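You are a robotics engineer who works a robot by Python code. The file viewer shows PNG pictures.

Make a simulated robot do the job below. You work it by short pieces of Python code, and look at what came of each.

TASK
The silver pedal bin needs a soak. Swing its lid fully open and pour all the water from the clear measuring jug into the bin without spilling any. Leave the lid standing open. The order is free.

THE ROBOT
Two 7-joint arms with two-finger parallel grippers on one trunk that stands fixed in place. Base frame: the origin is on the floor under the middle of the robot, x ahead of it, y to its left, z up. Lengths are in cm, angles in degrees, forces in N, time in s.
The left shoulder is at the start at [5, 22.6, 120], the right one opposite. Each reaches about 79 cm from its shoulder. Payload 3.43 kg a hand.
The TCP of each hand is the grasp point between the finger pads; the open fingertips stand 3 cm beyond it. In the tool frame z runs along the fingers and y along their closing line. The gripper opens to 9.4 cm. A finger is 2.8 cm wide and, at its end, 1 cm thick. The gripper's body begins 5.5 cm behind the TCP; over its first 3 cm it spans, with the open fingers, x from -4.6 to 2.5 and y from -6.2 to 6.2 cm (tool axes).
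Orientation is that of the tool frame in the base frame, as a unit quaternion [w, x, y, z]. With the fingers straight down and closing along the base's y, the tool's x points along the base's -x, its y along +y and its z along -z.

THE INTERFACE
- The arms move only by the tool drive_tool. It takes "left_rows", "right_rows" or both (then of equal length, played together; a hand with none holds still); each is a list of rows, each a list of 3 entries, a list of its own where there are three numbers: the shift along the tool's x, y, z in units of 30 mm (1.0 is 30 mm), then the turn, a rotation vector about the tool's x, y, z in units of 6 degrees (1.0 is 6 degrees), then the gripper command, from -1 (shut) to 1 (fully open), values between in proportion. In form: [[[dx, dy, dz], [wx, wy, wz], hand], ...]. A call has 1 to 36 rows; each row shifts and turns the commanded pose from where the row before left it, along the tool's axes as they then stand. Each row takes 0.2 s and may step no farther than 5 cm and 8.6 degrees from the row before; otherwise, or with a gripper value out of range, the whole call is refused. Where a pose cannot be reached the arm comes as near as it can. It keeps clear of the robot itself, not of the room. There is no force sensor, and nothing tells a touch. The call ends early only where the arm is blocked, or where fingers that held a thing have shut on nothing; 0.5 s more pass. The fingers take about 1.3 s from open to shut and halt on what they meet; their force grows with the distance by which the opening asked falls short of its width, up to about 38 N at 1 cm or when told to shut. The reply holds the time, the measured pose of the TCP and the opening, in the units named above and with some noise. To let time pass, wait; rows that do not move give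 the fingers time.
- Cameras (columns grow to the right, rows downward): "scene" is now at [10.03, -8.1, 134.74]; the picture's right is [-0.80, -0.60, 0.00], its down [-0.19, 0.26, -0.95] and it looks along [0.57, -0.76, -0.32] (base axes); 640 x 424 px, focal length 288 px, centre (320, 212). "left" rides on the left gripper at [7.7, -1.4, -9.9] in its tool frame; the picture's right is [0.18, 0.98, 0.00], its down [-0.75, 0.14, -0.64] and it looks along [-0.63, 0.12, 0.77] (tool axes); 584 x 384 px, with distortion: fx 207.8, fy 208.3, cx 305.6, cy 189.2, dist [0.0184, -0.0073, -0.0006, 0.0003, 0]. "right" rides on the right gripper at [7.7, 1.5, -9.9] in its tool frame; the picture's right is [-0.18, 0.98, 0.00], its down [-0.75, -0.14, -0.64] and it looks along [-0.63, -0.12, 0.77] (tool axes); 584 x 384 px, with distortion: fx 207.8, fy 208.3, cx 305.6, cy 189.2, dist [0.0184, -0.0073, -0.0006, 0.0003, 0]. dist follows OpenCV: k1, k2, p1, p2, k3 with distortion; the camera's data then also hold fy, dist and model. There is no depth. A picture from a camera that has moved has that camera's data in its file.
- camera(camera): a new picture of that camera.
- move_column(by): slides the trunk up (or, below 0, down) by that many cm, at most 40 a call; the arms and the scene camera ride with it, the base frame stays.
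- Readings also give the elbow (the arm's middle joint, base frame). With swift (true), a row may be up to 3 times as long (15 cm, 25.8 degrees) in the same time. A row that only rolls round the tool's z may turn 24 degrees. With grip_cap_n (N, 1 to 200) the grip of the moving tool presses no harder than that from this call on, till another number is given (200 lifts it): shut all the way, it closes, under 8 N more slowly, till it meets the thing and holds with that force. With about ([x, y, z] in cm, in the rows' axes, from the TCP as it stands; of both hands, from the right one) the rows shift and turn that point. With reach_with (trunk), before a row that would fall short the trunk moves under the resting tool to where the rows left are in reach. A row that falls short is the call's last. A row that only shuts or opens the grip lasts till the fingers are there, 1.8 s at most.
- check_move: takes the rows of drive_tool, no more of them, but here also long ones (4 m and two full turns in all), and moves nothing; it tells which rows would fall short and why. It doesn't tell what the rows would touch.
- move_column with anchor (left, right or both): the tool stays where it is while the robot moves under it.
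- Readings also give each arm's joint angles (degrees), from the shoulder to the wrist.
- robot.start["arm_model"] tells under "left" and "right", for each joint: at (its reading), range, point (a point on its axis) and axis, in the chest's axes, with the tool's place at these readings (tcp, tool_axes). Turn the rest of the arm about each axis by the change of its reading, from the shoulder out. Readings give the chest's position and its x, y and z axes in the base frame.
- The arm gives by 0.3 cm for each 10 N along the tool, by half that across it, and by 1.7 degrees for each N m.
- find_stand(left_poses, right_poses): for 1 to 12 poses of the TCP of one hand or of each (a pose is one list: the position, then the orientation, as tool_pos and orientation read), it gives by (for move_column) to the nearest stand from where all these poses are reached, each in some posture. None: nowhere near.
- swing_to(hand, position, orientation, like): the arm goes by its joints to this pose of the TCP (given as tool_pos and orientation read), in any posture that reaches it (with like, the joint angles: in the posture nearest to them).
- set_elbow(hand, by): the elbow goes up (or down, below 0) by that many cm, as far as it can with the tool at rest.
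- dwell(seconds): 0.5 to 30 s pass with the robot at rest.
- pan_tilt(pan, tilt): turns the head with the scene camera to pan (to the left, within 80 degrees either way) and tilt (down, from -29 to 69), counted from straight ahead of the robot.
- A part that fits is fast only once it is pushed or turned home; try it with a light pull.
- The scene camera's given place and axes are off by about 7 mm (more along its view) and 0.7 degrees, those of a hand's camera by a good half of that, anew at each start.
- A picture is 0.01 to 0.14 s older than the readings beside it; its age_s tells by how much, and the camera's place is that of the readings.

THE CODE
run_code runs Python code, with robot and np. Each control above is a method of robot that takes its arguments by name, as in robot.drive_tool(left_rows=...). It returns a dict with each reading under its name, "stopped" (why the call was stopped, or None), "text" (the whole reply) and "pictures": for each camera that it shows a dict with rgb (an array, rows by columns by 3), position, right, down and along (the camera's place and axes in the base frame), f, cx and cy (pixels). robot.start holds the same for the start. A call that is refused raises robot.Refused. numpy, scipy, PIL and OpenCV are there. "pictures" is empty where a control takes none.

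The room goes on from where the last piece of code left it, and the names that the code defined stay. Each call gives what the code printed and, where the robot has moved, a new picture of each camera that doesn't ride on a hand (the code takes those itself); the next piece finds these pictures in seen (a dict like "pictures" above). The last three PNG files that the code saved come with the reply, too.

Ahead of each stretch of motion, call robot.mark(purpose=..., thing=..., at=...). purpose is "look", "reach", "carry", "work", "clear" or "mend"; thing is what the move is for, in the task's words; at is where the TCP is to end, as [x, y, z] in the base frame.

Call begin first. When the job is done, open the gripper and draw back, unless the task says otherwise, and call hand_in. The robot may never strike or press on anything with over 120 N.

Request:
begin()

```text
The code runs in /workdir/runs/start0.
time_s: 0.0
left_tool_pos: [38.01, 22.61, 140.88]
left_orientation: [0.0, 0.001, 1.0, 0.0]
left_finger_gap: 9.4
left_joint angles: [161.4, 26.3, -130.9, 67.4, -34.7, 115.2, -149.7]
left_elbow: [15.08, 34.56, 145.92]
right_tool_pos: [38.14, -22.56, 140.99]
right_orientation: [0.001, 0.0, 1.0, 0.001]
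right_finger_gap: 9.41
right_joint angles: [161.3, 26.5, -130.6, 67.6, -34.9, 115.2, -149.5]
right_elbow: [15.13, -34.82, 145.98]
trunk travel left (down, up): [-22.8, 3.9]
chest position: [-0.03, -0.04, 120.04]
chest axes: [[1.0, 0.0, 0.0], [0.0, 1.0, 0.0], [0.0, 0.0, 1.0]]
head pan, tilt: [-53.3, 18.6]
at 0 s; pictures: scene
```

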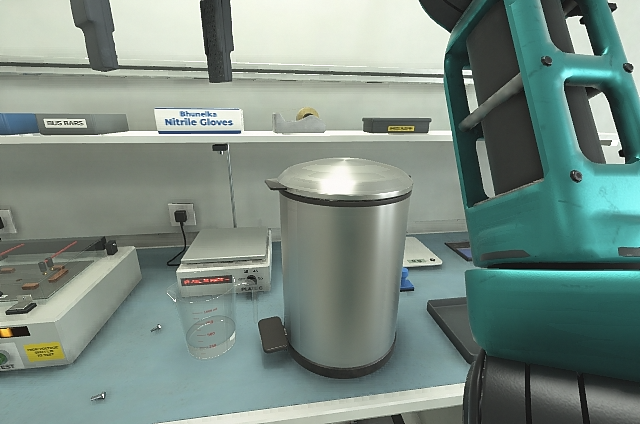

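```python
from PIL import Image
import json
print(robot.start.keys())
print(robot.start['text'])
print(robot.start['arm_model'])
def save(p,name,s=2):
    im=Image.fromarray(p['rgb']); im=im.resize((im.width*s,im.height*s),Image.LANCZOS); im.save(name)
P0={}
for c in ['scene','left','right']:
    r=robot.camera(camera=c); p=r['pictures'][c]; P0[c]=p
    print(c,{k:v for k,v in p.items() if k!='rgb'})
    save(p,c+'.png')
```

```text
dict_keys(['stopped', 'text', 'time_s', 'left_tool_pos', 'left_orientation', 'left_finger_gap', 'left_joint angles', 'left_elbow', 'right_tool_pos', 'right_orientation', 'right_finger_gap', 'right_joint angles', 'right_elbow', 'trunk travel left (down, up)', 'chest position', 'chest axes', 'head pan, tilt', 'pictures', 'arm_model'])
time_s: 0.0
left_tool_pos: [38.01, 22.61, 140.88]
left_orientation: [0.0, 0.001, 1.0, 0.0]
left_finger_gap: 9.4
left_joint angles: [161.4, 26.3, -130.9, 67.4, -34.7, 115.2, -149.7]
left_elbow: [15.08, 34.56, 145.92]
right_tool_pos: [38.14, -22.56, 140.99]
right_orientation: [0.001, 0.0, 1.0, 0.001]
right_finger_gap: 9.41
right_joint angles: [161.3, 26.5, -130.6, 67.6, -34.9, 115.2, -149.5]
right_elbow: [15.13, -34.82, 145.98]
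trunk travel left (down, up): [-22.8, 3.9]
chest position: [-0.03, -0.04, 120.04]
chest axes: [[1.0, 0.0, 0.0], [0.0, 1.0, 0.0], [0.0, 0.0, 1.0]]
head pan, tilt: [-53.3, 18.6]
{'left': {'at': [161.4, 26.25, -130.94, 67.45, -34.71, 115.16, -149.71], 'range': [[-66.0, 170.0], [-23.0, 147.0], [-147.0, 147.0], [2.0, 144.0], [-164.0, 164.0], [-115.0, 115.0], [-172.0, 172.0]], 'point': [[5.0, 16.12, 0.0], [5.0, 22.56, 0.0], [7.61, 26.59, 7.75], [15.14, 34.65, 26.04], [22.47, 31.69, 31.53], [38.09, 22.57, 40.04], [38.09, 22.57, 34.54]], 'axis': [[0.0, -1.0, 0.0], [-0.9478, 0.0, 0.3189], [-0.286, -0.4423, -0.85], [0.6236, 0.5876, -0.5156], [-0.7816, 0.4561, -0.4256], [0.5041, 0.8636, -0.0004], [-0.0002, 0.0005, 1.0]], 'slides': [False, False, False, False, False, False, False], 'tcp': [38.1, 22.56, 21.04], 'tool_axes': [[-1.0, -0.0002, -0.0002], [-0.0002, 1.0, -0.0005], [0.0002, -0.0005, -1.0]]}, 'right': {'at': [161.31, 26.45, -130.62, 67.6, -34.92, 115.16, -149.49], 'range': [[-66.0, 170.0], [-23.0, 147.0], [-147.0, 147.0], [2.0, 144.0], [-164.0, 164.0], [-115.0, 115.0], [-172.0, 172.0]], 'point': [[5.0, -16.12, 0.0], [5.0, -22.56, 0.0], [7.61, -26.62, 7.73], [15.17, -34.74, 25.99], [22.48, -31.76, 31.48], [38.07, -22.6, 40.01], [38.07, -22.59, 34.51]], 'axis': [[0.0, -1.0, 0.0], [0.9473, 0.0, -0.3204], [0.2869, -0.4455, 0.8481], [-0.6261, 0.5829, 0.5179], [0.7797, 0.4585, 0.4264], [-0.507, 0.8619, 0.0003], [0.0011, 0.0009, -1.0]], 'slides': [False, False, False, False, False, False, False], 'tcp': [38.09, -22.58, 21.01], 'tool_axes': [[-1.0, 0.0008, -0.0011], [0.0008, 1.0, 0.0009], [0.0011, 0.0009, -1.0]]}}
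scene {'position': array([ 10.03,  -8.1 , 134.74]), 'right': array([-0.8023, -0.5969,  0.    ]), 'down': array([-0.1906,  0.2562, -0.9476]), 'along': array([ 0.5657, -0.7603, -0.3193]), 'f': 288.1, 'cx': 320.0, 'cy': 212.0, 'age_s': 0.041}
left {'position': array([ 30.39,  21.21, 150.98]), 'right': array([-0.1853,  0.9827, -0.    ]), 'down': array([0.7532, 0.1421, 0.6423]), 'along': array([ 0.6311,  0.119 , -0.7665]), 'f': 207.8, 'cx': 305.6, 'cy': 189.2, 'fy': 208.3, 'dist': array([ 0.0184, -0.0073, -0.0006,  0.0003,  0.    ]), 'model': 'radial', 'age_s': 0.028}
right {'position': array([ 30.29, -21.12, 150.98]), 'right': array([1.855e-01, 9.827e-01, 8.000e-04]), 'down': array([ 0.7524, -0.1426,  0.6431]), 'along': array([ 0.632 , -0.1187, -0.7657]), 'f': 207.8, 'cx': 305.6, 'cy': 189.2, 'fy': 208.3, 'dist': array([ 0.0184, -0.0073, -0.0006,  0.0003,  0.    ]), 'model': 'radial', 'age_s': 0.04}
at 0 s; pictures: scene.png, left.png, right.png
```

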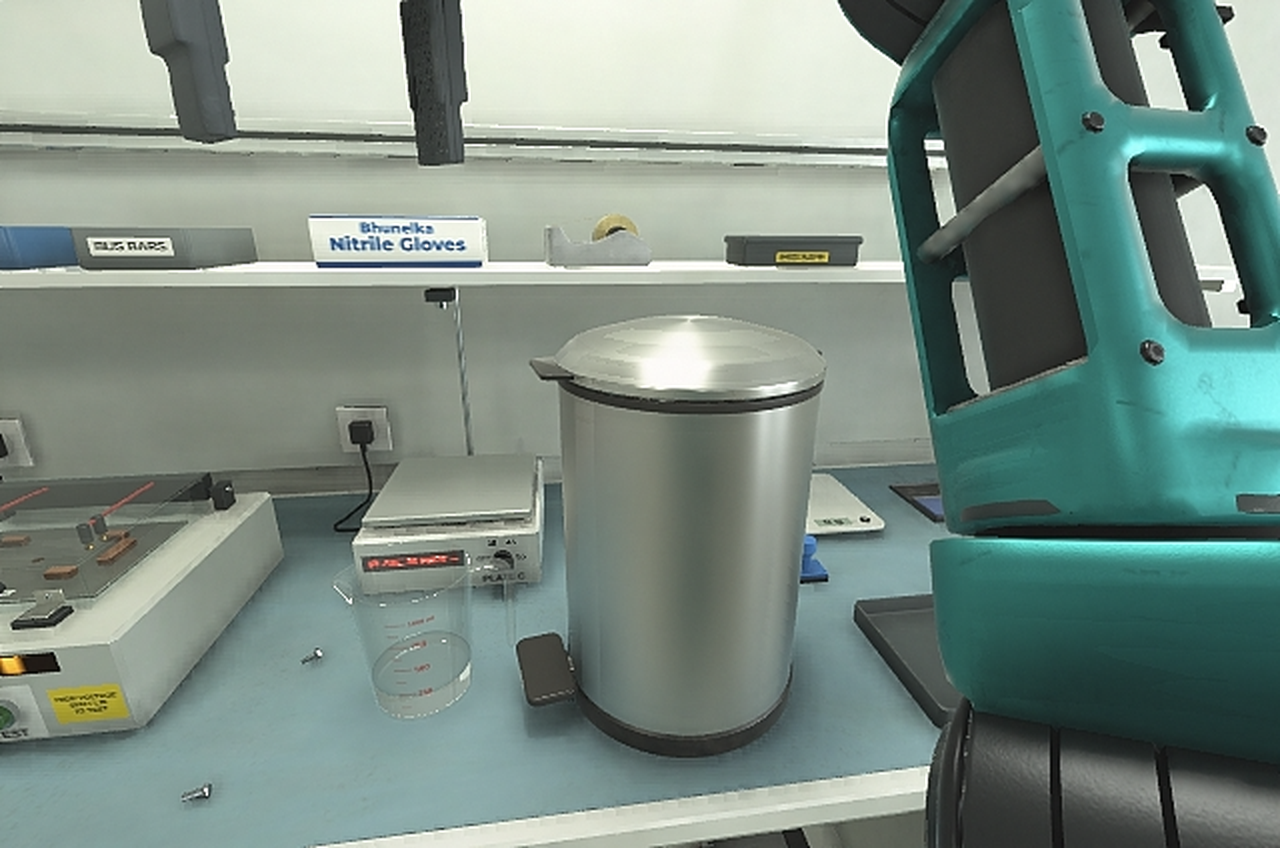

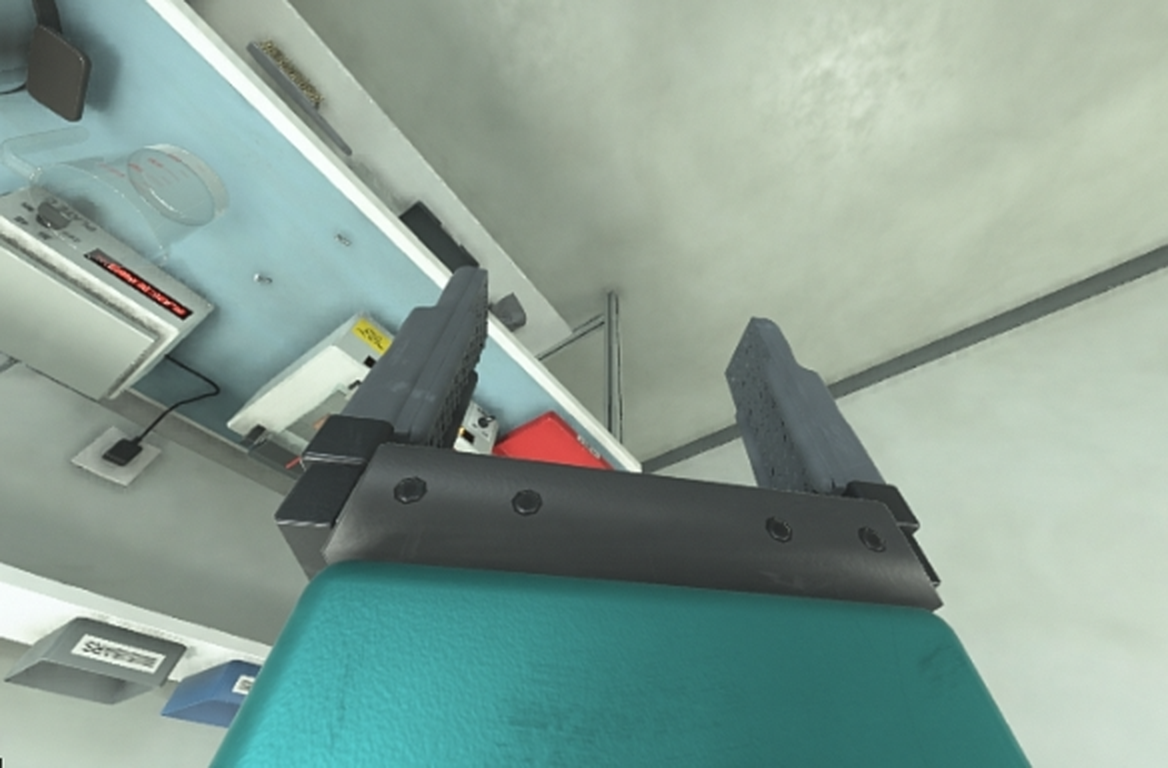

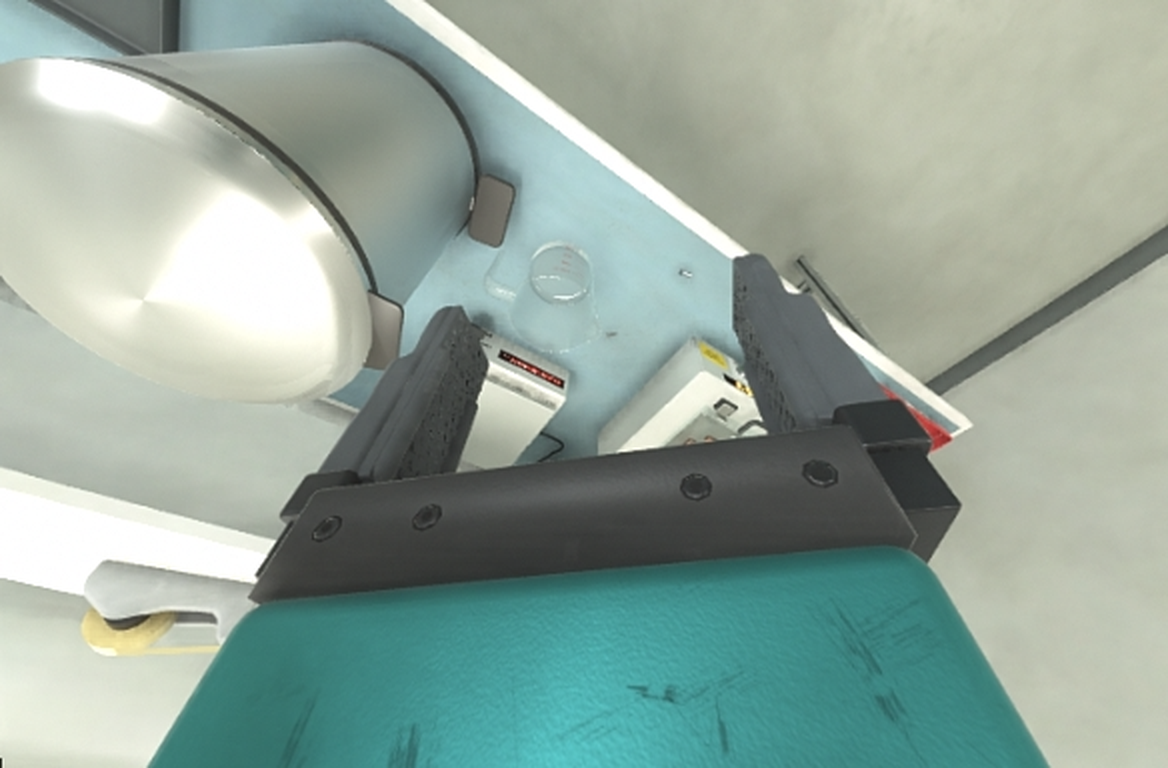

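```python
import cv2
from scipy.spatial.transform import Rotation as Rot
from PIL import ImageDraw
def ray(p,u,v):
    fy=p.get('fy',p['f'])
    if 'dist' in p:
        K=np.array([[p['f'],0,p['cx']],[0,fy,p['cy']],[0,0,1]])
        x,y=cv2.undistortPoints(np.array([[[u,v]]],float),K,np.array(p['dist'])).ravel()
    else: x,y=(u-p['cx'])/p['f'],(v-p['cy'])/fy
    d=x*p['right']+y*p['down']+p['along']; return d/np.linalg.norm(d)
def proj(p,X):
    X=np.atleast_2d(X)-p['position']
    c=np.stack([X@p['right'],X@p['down'],X@p['along']],1)
    fy=p.get('fy',p['f'])
    K=np.array([[p['f'],0,p['cx']],[0,fy,p['cy']],[0,0,1]])
    return cv2.projectPoints(c.astype(float),np.zeros(3),np.zeros(3),K,np.array(p.get('dist',np.zeros(5)),float))[0].reshape(-1,2)
def tri(*obs):
    A=np.zeros((3,3));b=np.zeros(3)
    for p,u,v in obs:
        d=ray(p,u,v);M=np.eye(3)-np.outer(d,d);A+=M;b+=M@p['position']
    X=np.linalg.solve(A,b)
    return X.round(2),[ (proj(p,X)[0]-[u,v]).round(1) for p,u,v in obs]
def onz(p,u,v,z):
    d=ray(p,u,v);return p['position']+d*(z-p['position'][2])/d[2]
def crop(p,box,name,s=6,grid=10,pts=None,enh=False):
    x0,y0,x1,y1=box
    a=p['rgb'][y0:y1,x0:x1]
    if enh:
        a=a.astype(float);lo,hi=np.percentile(a,1),np.percentile(a,99.7);a=np.clip((a-lo)/(hi-lo)*255,0,255).astype(np.uint8)
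    im=Image.fromarray(a).resize(((x1-x0)*s,(y1-y0)*s),Image.BICUBIC)
    d=ImageDraw.Draw(im)
    for x in range(-(-x0//grid)*grid,x1,grid):
        d.line([((x-x0+.5)*s,0),((x-x0+.5)*s,8)],fill='red');d.text(((x-x0+.5)*s+2,8),str(x),fill='red')
    for y in range(-(-y0//grid)*grid,y1,grid):
        d.line([(0,(y-y0+.5)*s),(8,(y-y0+.5)*s)],fill='red');d.text((10,(y-y0+.5)*s-4),str(y),fill='red')
    for x in range(-(-x0//grid)*grid,x1,grid):
        for y in range(-(-y0//grid)*grid,y1,grid):
            d.point([((x-x0+.5)*s,(y-y0+.5)*s)],fill='red')
    if pts is not None:
        for u,v in proj(p,np.array(pts)):
            X,Y=(u-x0+.5)*s,(v-y0+.5)*s
            d.ellipse([X-1.5,Y-1.5,X+1.5,Y+1.5],fill='magenta')
    im.save(name)
crop(P0['scene'],(150,250,310,380),'a.png',7)
crop(P0['right'],(170,70,350,210),'b.png',6)
crop(P0['left'],(0,0,190,160),'c.png',6)
```

```text
at 0 s; pictures: a.png, b.png, c.png
```

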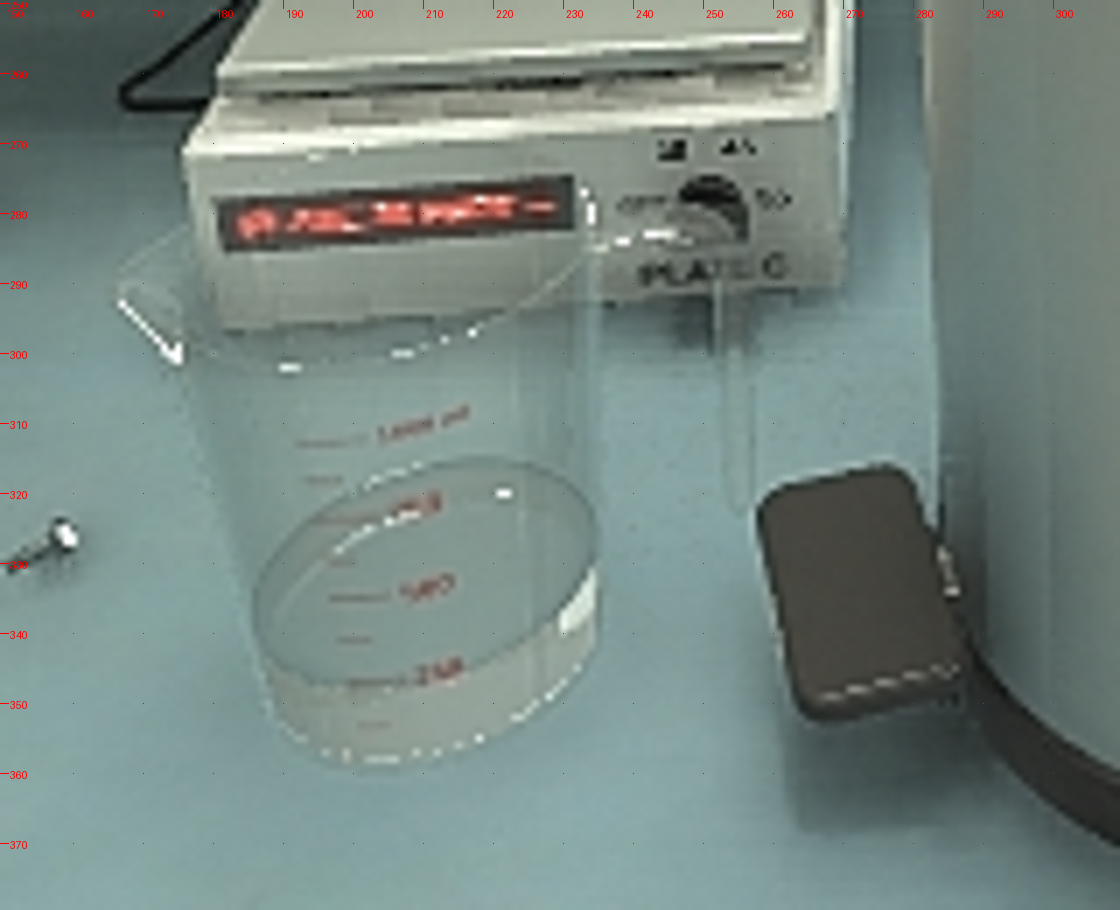

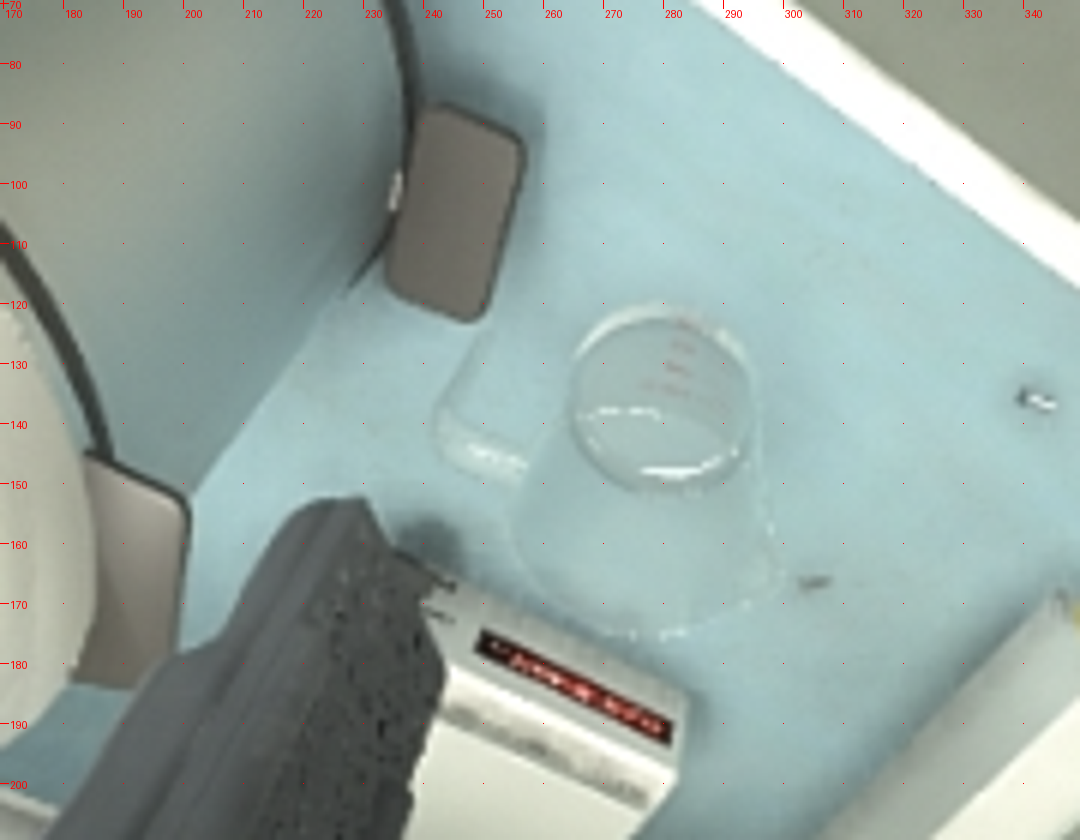

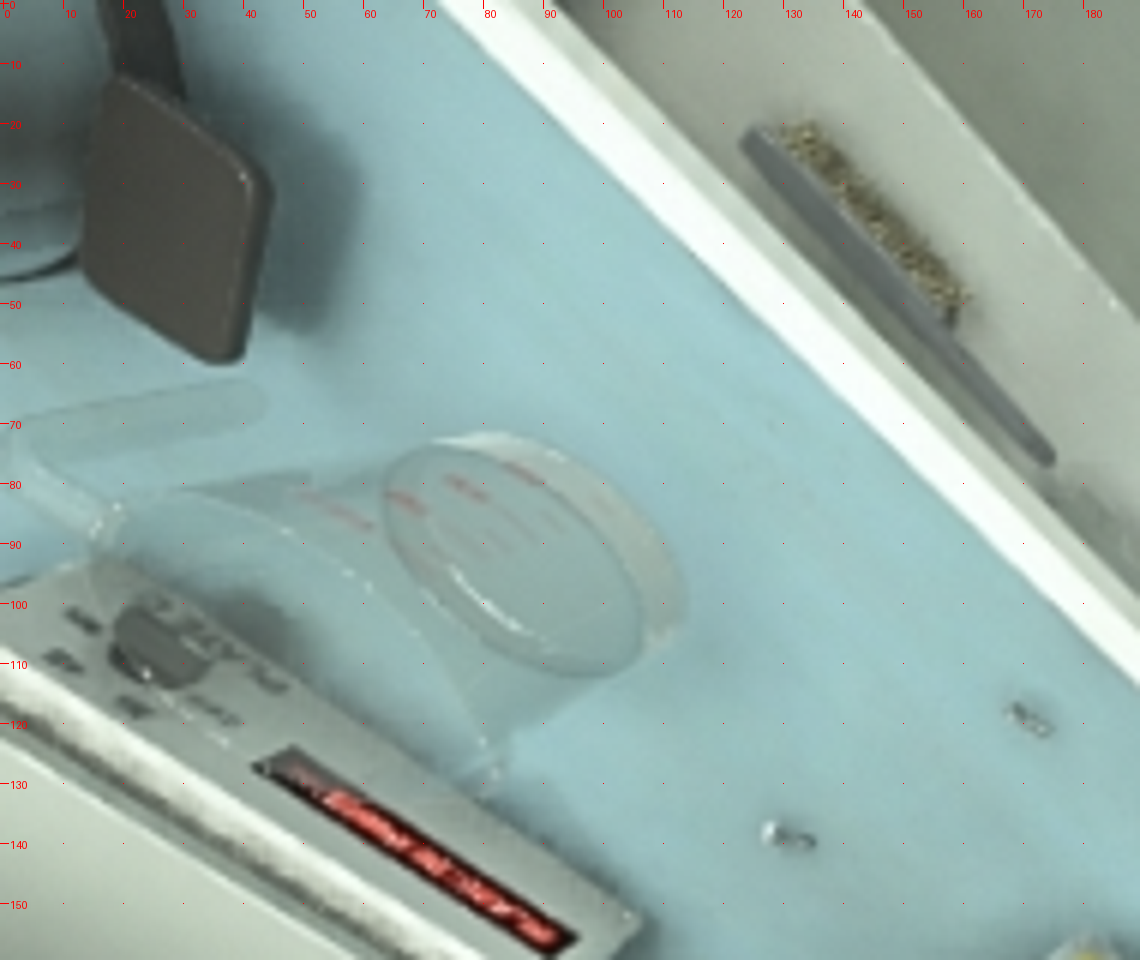

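```python
S,L,R=P0['scene'],P0['left'],P0['right']
print('screw1',tri((S,98.5,397),(L,171,119.3),(R,342.3,136)))
print('screw2',tri((S,156,328),(L,130.8,138.8),(R,305.2,166.3)))
print('disp L',tri((S,180.5,281.5),(L,93.5,157.3),(R,281.5,191)))
print('disp R',tri((S,231.3,278.2),(L,44.5,125.5),(R,249,176.3)))
print('pedal ctr',tri((S,272,333),(L,27,36),(R,245,104.5)))
print('water ctr',tri((S,210.3,331),(L,85,92.5),(R,279.7,136.7)))
print('handle bottom',tri((S,255,321),(L,42,66),(R,253,124)))
print('handle corner',tri((S,254,282),(L,3,73),(R,245,141)))
print('spout',tri((S,166,291),(L,81,131),(R,299,166)))
crop(S,(250,145,420,225),'a.png',7)
crop(R,(0,0,240,220),'b.png',5)
crop(S,(250,290,420,400),'c.png',7)
```

```text
screw1 (array([ 62.35, -14.83,  88.48]), [array([0.5, 2.1]), array([-1.1,  0.1]), array([0.7, 0.6])])
screw2 (array([ 71.38, -28.73,  88.83]), [array([0.6, 1.5]), array([-1.1,  0.1]), array([0.7, 0.6])])
disp L (array([ 77.13, -38.49,  93.79]), [array([0.8, 1.3]), array([-1.4, -0.1]), array([0.9, 0.8])])
disp R (array([ 68.53, -47.74,  93.56]), [array([0.9, 0.6]), array([-1.1,  0.4]), array([0.8, 0.1])])
pedal ctr (array([ 46.04, -40.58,  92.55]), [array([1.2, 1.1]), array([-1.6,  0.4]), array([1.1, 0.4])])
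water ctr (array([ 57.4 , -33.9 ,  91.69]), [array([1.5, 1.5]), array([-1.7,  0.2]), array([1.3, 0.7])])
handle bottom (array([ 51.9 , -40.73,  92.36]), [array([-0.6,  1.6]), array([-2. , -1.2]), array([0.2, 1.2])])
handle corner (array([ 52.15, -41.36, 101.25]), [array([-1.2,  3.1]), array([-4. ,  1.2]), array([-0.3, -0.4])])
spout (array([ 62.12, -28.73, 102.51]), [array([0.9, 0.7]), array([-0.7, -0.9]), array([0.8, 1.2])])
at 0 s; pictures: a.png, b.png, c.png
```

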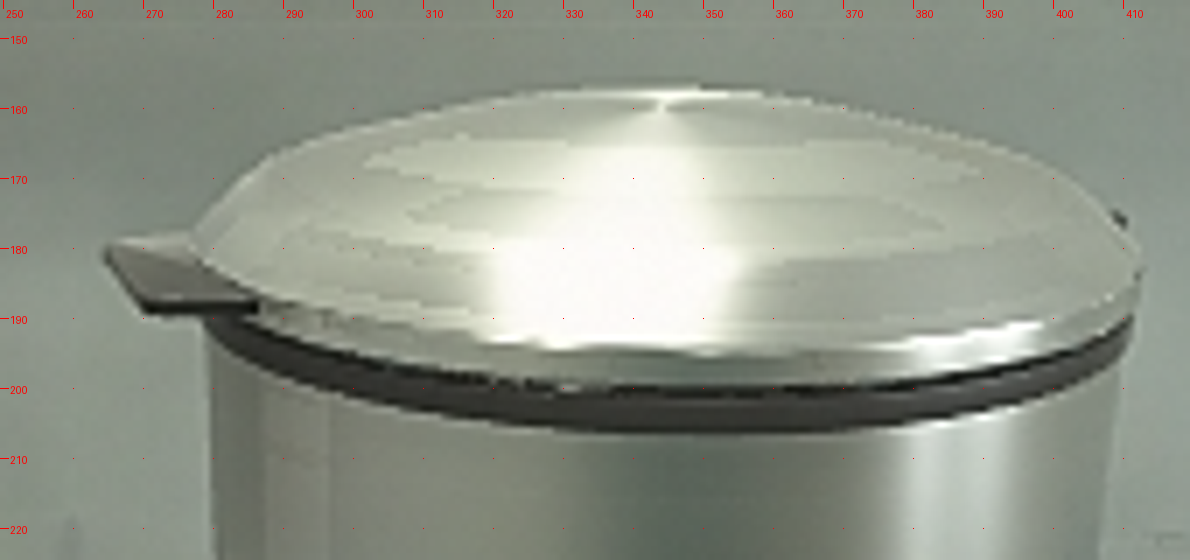

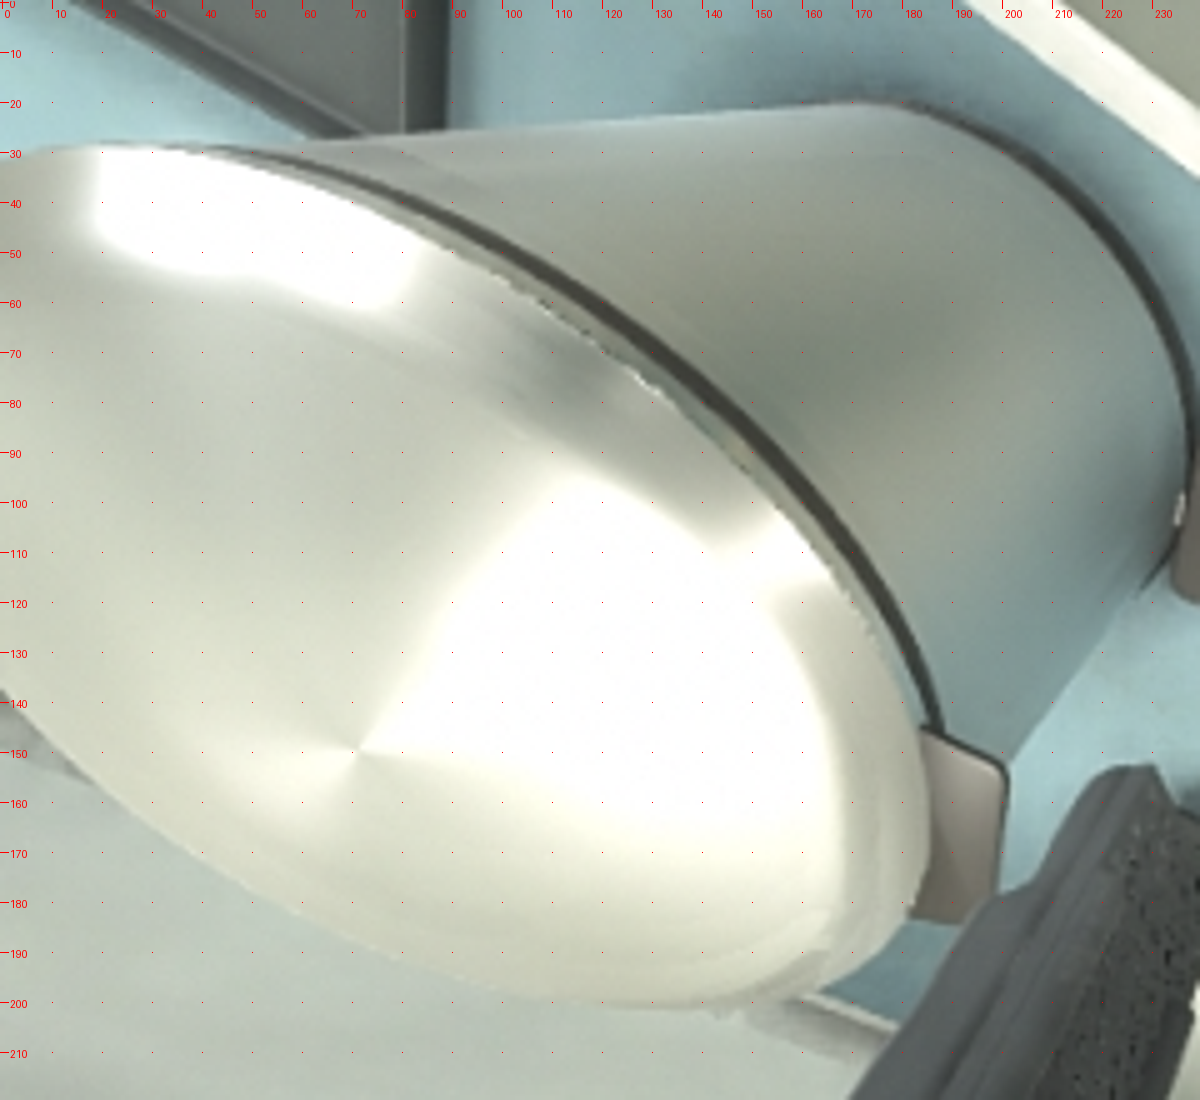

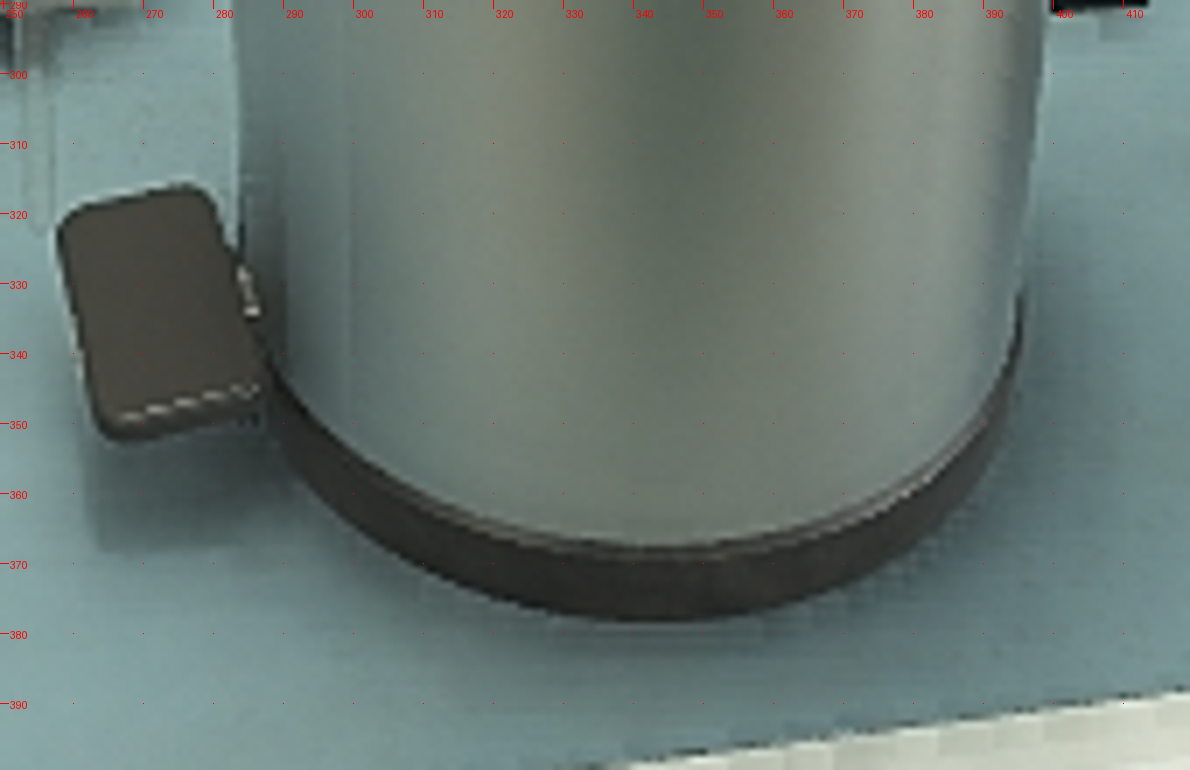

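```python
from scipy.optimize import least_squares
print('apex',tri((S,344.2,159.8),(R,71,149.5)))
print('tab near-out corner',tri((S,269.8,187.7),(R,201,153)))
print('tab near-in corner',tri((S,286.3,187),(R,183.3,145)))
print('tab far-out corner',tri((S,264,179),(R,198,185.5)))
def circ(c,r,z,n=360):
    t=np.linspace(0,2*np.pi,n,endpoint=False);return np.stack([c[0]+r*np.cos(t),c[1]+r*np.sin(t),np.full(n,z)],1)
def dist_curve(p,C,pts):
    q=proj(p,C);a=q;b=np.roll(q,-1,0);out=[]
    for x in np.array(pts,float):
        t=np.clip(((x-a)*(b-a)).sum(1)/np.maximum(((b-a)**2).sum(1),1e-9),0,1);out.append(np.linalg.norm(a+t[:,None]*(b-a)-x,axis=1).min())
    return np.array(out)
# lower edge of dark ring
sr=[(280,192),(290,198.2),(300,201.3),(320,205),(350,206.5),(380,204.2),(400,199.5),(410,193)]
rr=[(188.5,145),(181,124),(170,104),(150,82.5),(120,58),(90,41),(70,34)]
sb=[(290,355),(300,366.7),(320,375.2),(340,378.3),(360,376),(380,367),(392,352)]
rb=[(200,26.3),(220,43),(230,58),(236,73),(238.5,88)]
def f(x):
    return np.r_[dist_curve(S,circ(x[:2],x[2],x[3]),sr),dist_curve(R,circ(x[:2],x[2],x[3]),rr),dist_curve(S,circ(x[:2],x[4],x[5]),sb),dist_curve(R,circ(x[:2],x[4],x[5]),rb)]
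o=least_squares(f,[35,-50,12,120,12,88.4]);print(o.x,o.fun.round(1))
for u,v in [(160,423),(340,399),(464,383)]: print('edge',onz(S,u,v,88.4))
print('wall',[onz(S,u,v,88.4) for u,v in [(140,248),(420,233)]])
print('shelf', tri((S,307,113),(R,63,315)))
```

```text
apex (array([ 37.99, -53.17, 127.01]), [array([ 0.3, -0.2]), array([0.7, 0.2])])
tab near-out corner (array([ 43.01, -39.21, 123.8 ]), [array([ 0.6, -0.2]), array([0.7, 0.2])])
tab near-in corner (array([ 41.32, -41.12, 123.77]), [array([ 0.2, -0.1]), array([0.2, 0.1])])
tab far-out corner (array([ 48.54, -42.93, 123.82]), [array([-0.3,  0.1]), array([-0.3, -0.1])])
[ 38.8622194  -55.67596269  12.31828058 117.16108639  13.5454517
  87.21643436] [13.5  2.8  4.2 12.1 14.8  8.7  2.1 12.7  2.9  4.2  3.2  3.5  1.5  1.7
  4.2  2.   3.3  1.4  0.2  1.5  3.7  6.6  2.5  2.4  1.6  0.6  0.3]
edge [ 49.89293842 -19.1289128   88.4       ]
edge [ 29.18802184 -39.61477883  88.4       ]
edge [ 12.739726   -55.74537534  88.4       ]
wall [array([120.46737189, -45.72103876,  88.4       ]), array([  42.64303063, -121.31074504,   88.4       ])]
shelf (array([ 66.31, -77.09, 135.2 ]), [array([-0.6,  0.3]), array([-1.5,  0.2])])
at 0 s; pictures: none, as the robot has not moved
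```

```python
o=least_squares(f,[38,-53.2,12,122.5,12.2,88.4]);print(o.x,o.fun.round(1))
x=o.x
pts=np.r_[circ(x[:2],x[2],x[3],72),circ(x[:2],x[4],x[5],72)]
crop(S,(240,140,440,400),'a.png',4,20,pts)
# jug circles
sw=[(185.5,336),(190,345),(200,347.7),(220,343),(230,336),(235,326),(230,318),(218,314.8),(200,319),(190,327)]
lw=[(63.5,84),(66,76),(74,73.3),(90,79),(102,91),(107,103),(104,111),(97,112.5),(80,107),(68,95)]
rw=[(264.5,135),(269,126),(279,122.3),(290,127),(294.8,138),(291,148),(281,151.5),(269,146)]
def g(x): return np.r_[dist_curve(S,circ(x[:2],x[2],x[3]),sw),dist_curve(L,circ(x[:2],x[2],x[3]),lw),dist_curve(R,circ(x[:2],x[2],x[3]),rw)]
o=least_squares(g,[57.4,-33.9,5,91.7]);print(o.x,o.fun.round(1))
st=[(191,302),(207,300),(217,297),(228,291),(234,280),(233,276.5),(195,271.7),(200,271)]
lt=[(40,84),(50,89.5),(58,95),(69,105),(37,123),(24,112),(19,84)]
rt=[(255,156),(260,168),(272,174.5),(281,175),(290,172)]
def g(x): return np.r_[dist_curve(S,circ(x[:2],x[2],x[3]),st),dist_curve(L,circ(x[:2],x[2],x[3]),lt),dist_curve(R,circ(x[:2],x[2],x[3]),rt)]
o=least_squares(g,[57.4,-33.9,5.8,102.5]);print(o.x,o.fun.round(1))
crop(S,(150,250,310,380),'b.png',7,10,enh=True)
crop(R,(230,105,320,185),'c.png',12,10,enh=True)
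```

```text
[ 37.89260122 -52.82902084  12.03883182 121.98775807  11.70328389
  88.26445212] [0.5 0.1 0.  0.3 0.2 0.2 0.4 0.2 0.6 0.5 0.8 0.1 0.3 0.5 0.  2.  2.2 0.1
 0.5 0.9 0.4 0.5 0.7 0.6 1.3 1.6 1.2]
[ 57.94272396 -34.01112108   4.87440741  91.58014345] [0.2 1.2 1.6 1.6 1.  0.2 0.8 1.4 1.6 0.9 1.7 0.5 1.2 2.1 1.7 1.5 0.9 0.3
 0.5 1.3 0.9 1.4 1.3 0.2 2.  1.7 1.2 0.4]
[ 57.91089393 -33.81381448   5.83438596 102.89115551] [1.7 1.4 0.8 0.  0.3 0.6 1.3 0.7 1.4 1.1 1.1 1.5 1.1 1.3 1.4 1.  1.1 0.
 0.6 1.2]
at 0 s; pictures: a.png, b.png, c.png
```

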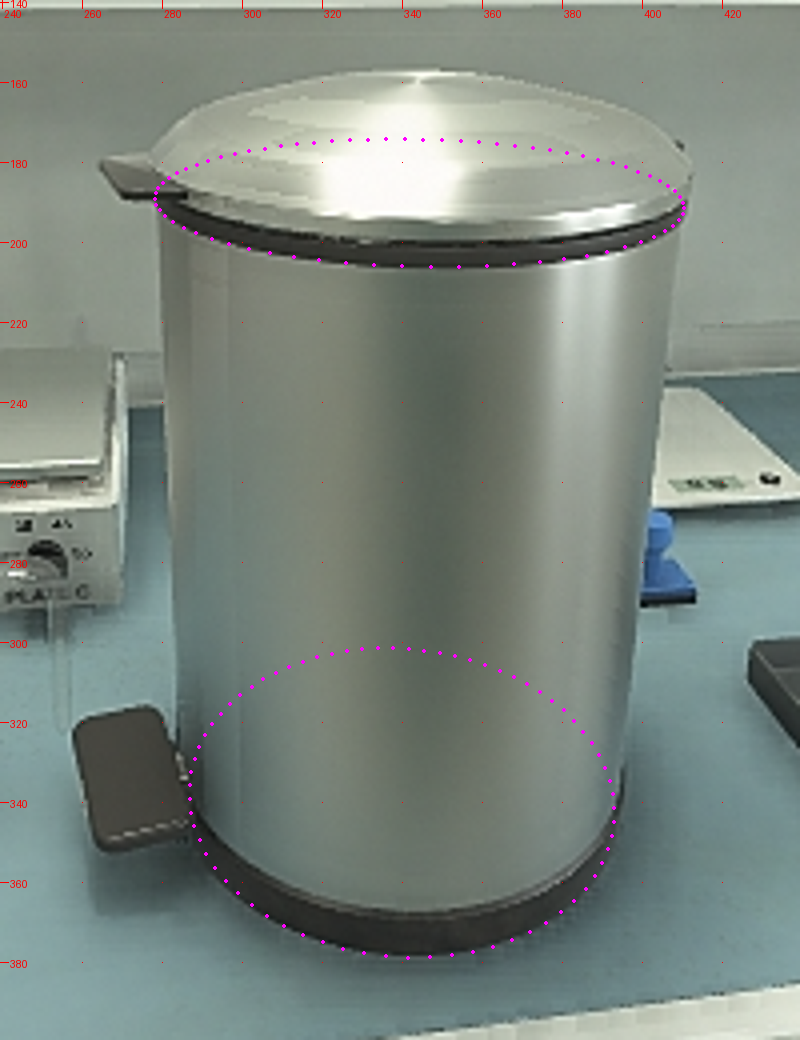

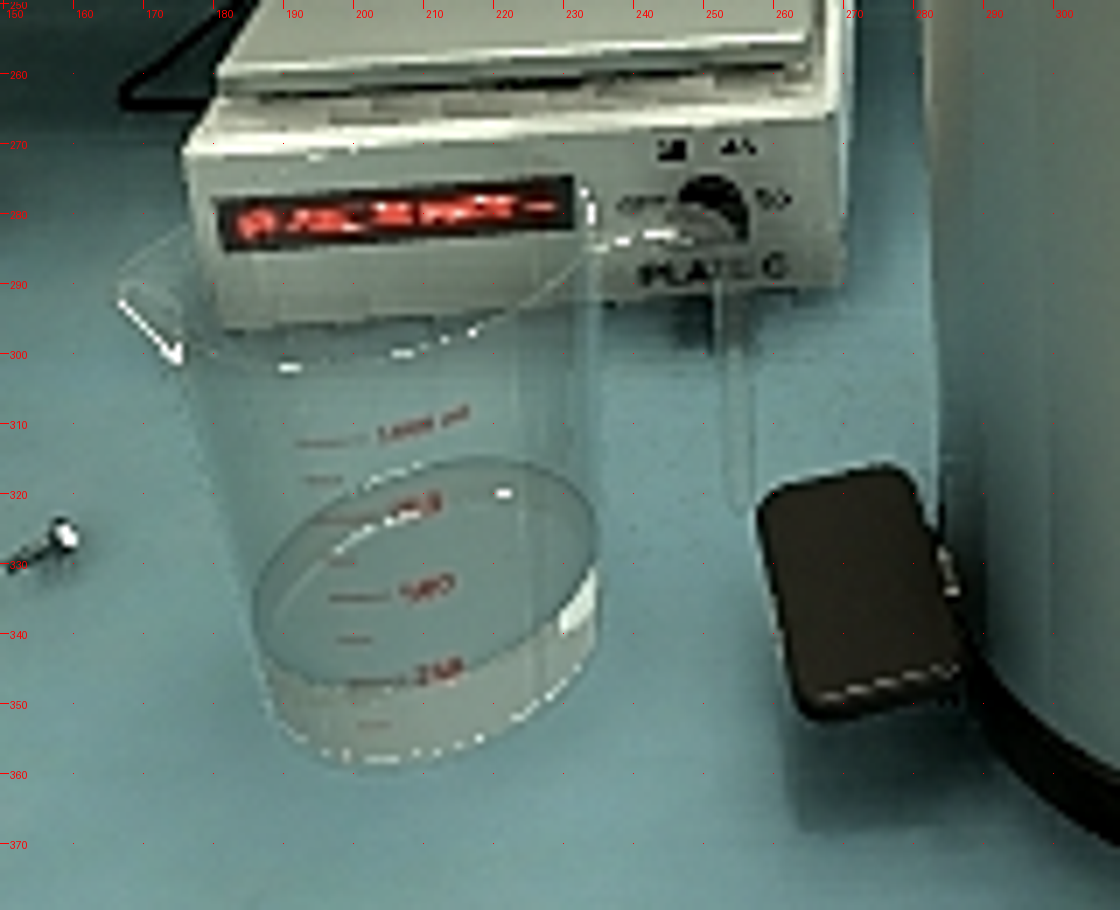

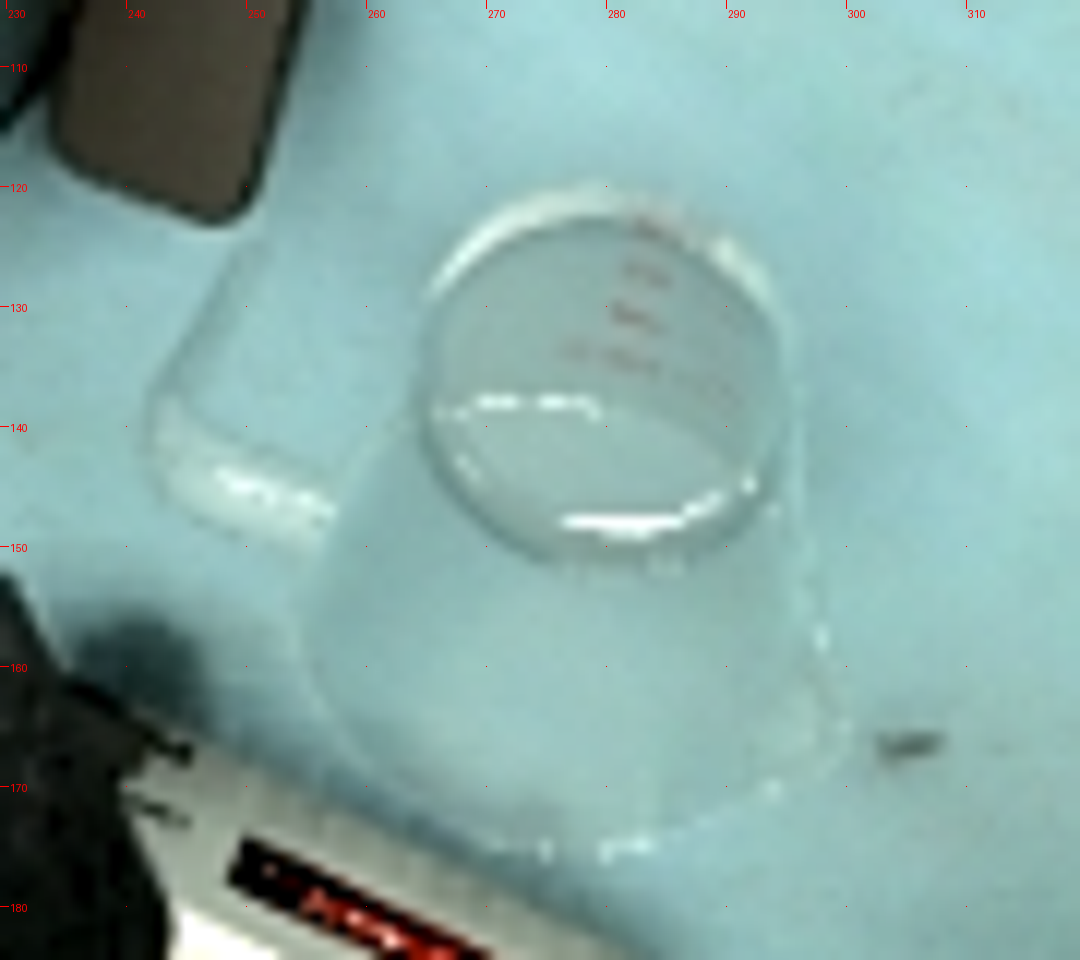

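```python
AM=robot.start['arm_model']['right']
q0=np.array(AM['at']);RNG=np.array(AM['range']);PT=np.array(AM['point']);AX=np.array(AM['axis']);AX/=np.linalg.norm(AX,axis=1)[:,None]
TCP0=np.array(AM['tcp']);TA0=np.array(AM['tool_axes']).T
def rodr(a,t):
    K=np.array([[0,-a[2],a[1]],[a[2],0,-a[0]],[-a[1],a[0],0]]);return np.eye(3)+np.sin(t)*K+(1-np.cos(t))*K@K
def fk(q,ch=120.04):
    Rm=np.eye(3);t=np.array([0,0,ch],float);pts=[];axs=[]
    for i in range(7):
        pts.append(Rm@PT[i]+t);axs.append(Rm@AX[i])
        Ri=rodr(AX[i],np.radians(q[i]-q0[i]));t=t+Rm@(PT[i]-Ri@PT[i]);Rm=Rm@Ri
    return Rm@TCP0+t,Rm@TA0,np.array(pts),np.array(axs)
def ik(p,Rt,q,ch=120.04,it=60):
    q=np.array(q,float)
    for k in range(it):
        x,Rm,pts,axs=fk(q,ch);e=np.r_[(p-x)/20,Rot.from_matrix(Rt@Rm.T).as_rotvec()]
        if np.linalg.norm(e)<1e-3:break
        J=np.r_[np.cross(axs,x-pts).T/20,axs.T]
        for _ in range(3):
            dq=J.T@np.linalg.solve(J@J.T+1e-3*np.eye(6),e)
            bad=((q<=RNG[:,0]+1e-6)&(dq<0))|((q>=RNG[:,1]-1e-6)&(dq>0))
            if not bad.any():break
            J[:,bad]=0
        dq*=min(1,0.3/max(np.abs(dq).max(),1e-9))
        q=np.clip(q+np.degrees(dq),RNG[:,0],RNG[:,1])
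    return q,np.linalg.norm(e)
def q2R(q): return Rot.from_quat([q[1],q[2],q[3],q[0]]).as_matrix()
def R2q(M): x=Rot.from_matrix(M).as_quat();return [float(x[3]),float(x[0]),float(x[1]),float(x[2])]
def dirv(a): return np.array([np.cos(np.radians(a)),np.sin(np.radians(a)),0])
Z=np.array([0,0,1.])
def frame(z,x):
    z=np.array(z,float);z/=np.linalg.norm(z);x=np.array(x,float);x=x-z*(x@z);x/=np.linalg.norm(x);return np.stack([x,np.cross(z,x),z],1)
def gap(c): return float(np.clip(c/9.4*2-1,-1,1))
def rows_from(p,Rm,poses):
    rows=[]
    for (p2,R2,g) in poses:
        rows.append([[float(v) for v in Rm.T@(p2-p)/3],[float(v) for v in np.degrees(Rot.from_matrix(Rm.T@R2).as_rotvec())/6],float(g)]);p,Rm=p2,R2
    return rows
def slerp(R1,R2,t): return R1@Rot.from_rotvec(t*Rot.from_matrix(R1.T@R2).as_rotvec()).as_matrix()
last=robot.start
def cur(): return np.array(last['right_tool_pos'],float),q2R(last['right_orientation'])
BC=np.array([37.9,-52.9,0]);ub=dirv(56.2);wb=dirv(56.2-90)
H=BC-12.8*ub+Z*123.4
def lidpose(p,Rm,a,H_=None):
    H_=H if H_ is None else H_
    Q=rodr(wb,np.radians(a));return H_+Q@(p-H_),Q@Rm
for sgn in [1,-1]:
  for phi in [20,35]:
    z=dirv(56.2-90-phi);Rg=frame(z,sgn*ub);pg=BC+14.3*ub-2.0*wb+Z*123.6
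    p,Rm=cur()
    poses=[(pg-6*z,Rg,0),(pg,Rg,0)]+[(*lidpose(pg,Rg,a),0) for a in range(10,111,10)]
    r=robot.check_move(right_rows=rows_from(p,Rm,poses));print(sgn,phi,r['text'])
    q=q0.copy()
    for t in np.linspace(0,1,21)[1:]:
        q,e=ik(p+(poses[0][0]-p)*t,slerp(Rm,Rg,t),q)
    for i,(pp,RR,g) in enumerate(poses):
        q,e=ik(pp,RR,q)
        if i%3==1 or i==0 or i==12: print('  ',i,q.round(),round(e,3),fk(q)[2][3].round())
print(r.keys())
```

```text
1 20 every row is in reach
   0 [ 150.   42. -147.  139. -137.  115.   38.] 0.011 [ 18. -42. 139.]
   1 [ 145.   55. -145.  131. -153.  110.   24.] 0.0 [ 17. -47. 134.]
   4 [ 162.   64. -129.  121. -135.  103.   19.] 0.0 [ 11. -49. 133.]
   7 [ 170.   72. -114.  102. -124.   99.   14.] 0.0 [  8. -51. 131.]
   10 [ 170.   77.  -95.   79. -120.   99.   10.] 0.0 [  7. -52. 129.]
   12 [ 170.   80.  -83.   64. -120.   98.    8.] 0.0 [  6. -52. 127.]
1 35 right hand would fall short: row 1, 2 (row 1: joint 3, 6 at its end (1 is at the shoulder); short by 1.0 cm and 7.0 degrees; another posture of the arm reaches the last pose; with reach_with the robot looks for a place from which the rows are in reach)
   0 [ 147.   28. -147.  125. -116.  115.   46.] 0.059 [ 21. -36. 142.]
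   1 [ 144.   42. -147.  121. -135.  115.   33.] 0.047 [ 20. -42. 138.]
   4 [ 162.   52. -134.  111. -123.  110.   25.] 0.0 [ 12. -46. 138.]
   7 [ 169.   62. -118.   90. -117.  108.   15.] 0.001 [  9. -49. 135.]
   10 [ 170.   67.  -98.   63. -117.  108.    6.] 0.0 [  8. -50. 133.]
   12 [ 170.   67.  -81.   40. -124.  108.   -1.] 0.0 [  7. -50. 134.]
-1 20 every row is in reach
   0 [ 150.   42. -147.  139. -137.  115. -142.] 0.012 [ 18. -42. 139.]
   1 [ 145.   55. -145.  131. -153.  110. -156.] 0.0 [ 17. -47. 134.]
   4 [ 162.   64. -129.  121. -135.  103. -161.] 0.0 [ 11. -49. 133.]
   7 [ 170.   72. -114.  102. -124.   99. -166.] 0.0 [  8. -51. 131.]
   10 [ 170.   77.  -95.   79. -120.   99. -170.] 0.0 [  7. -52. 129.]
   12 [ 170.   80.  -83.   64. -120.   98. -172.] 0.0 [  6. -52. 127.]
-1 35 right hand would fall short: row 1, 2, 11, 12, 13 (row 1: joint 3, 6 at its end (1 is at the shoulder); short by 0.9 cm and 4.0 degrees; another posture of the arm reaches the last pose; with reach_with the robot looks for a place from which the rows are in reach)
   0 [ 147.   28. -147.  125. -116.  115. -134.] 0.059 [ 21. -36. 142.]
   1 [ 144.   42. -147.  122. -135.  115. -147.] 0.047 [ 20. -42. 138.]
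   4 [ 162.   52. -134.  111. -123.  110. -155.] 0.0 [ 12. -46. 138.]
   7 [ 169.   62. -118.   90. -117.  108. -165.] 0.001 [  9. -49. 135.]
   10 [ 170.   68.  -98.   64. -117.  108. -172.] 0.025 [  8. -50. 133.]
   12 [ 170.   71.  -84.   51. -121.  107. -172.] 0.093 [  7. -51. 131.]
dict_keys(['stopped', 'text', 'right hand would fall short', 'pictures'])
at 0 s; pictures: scene
```

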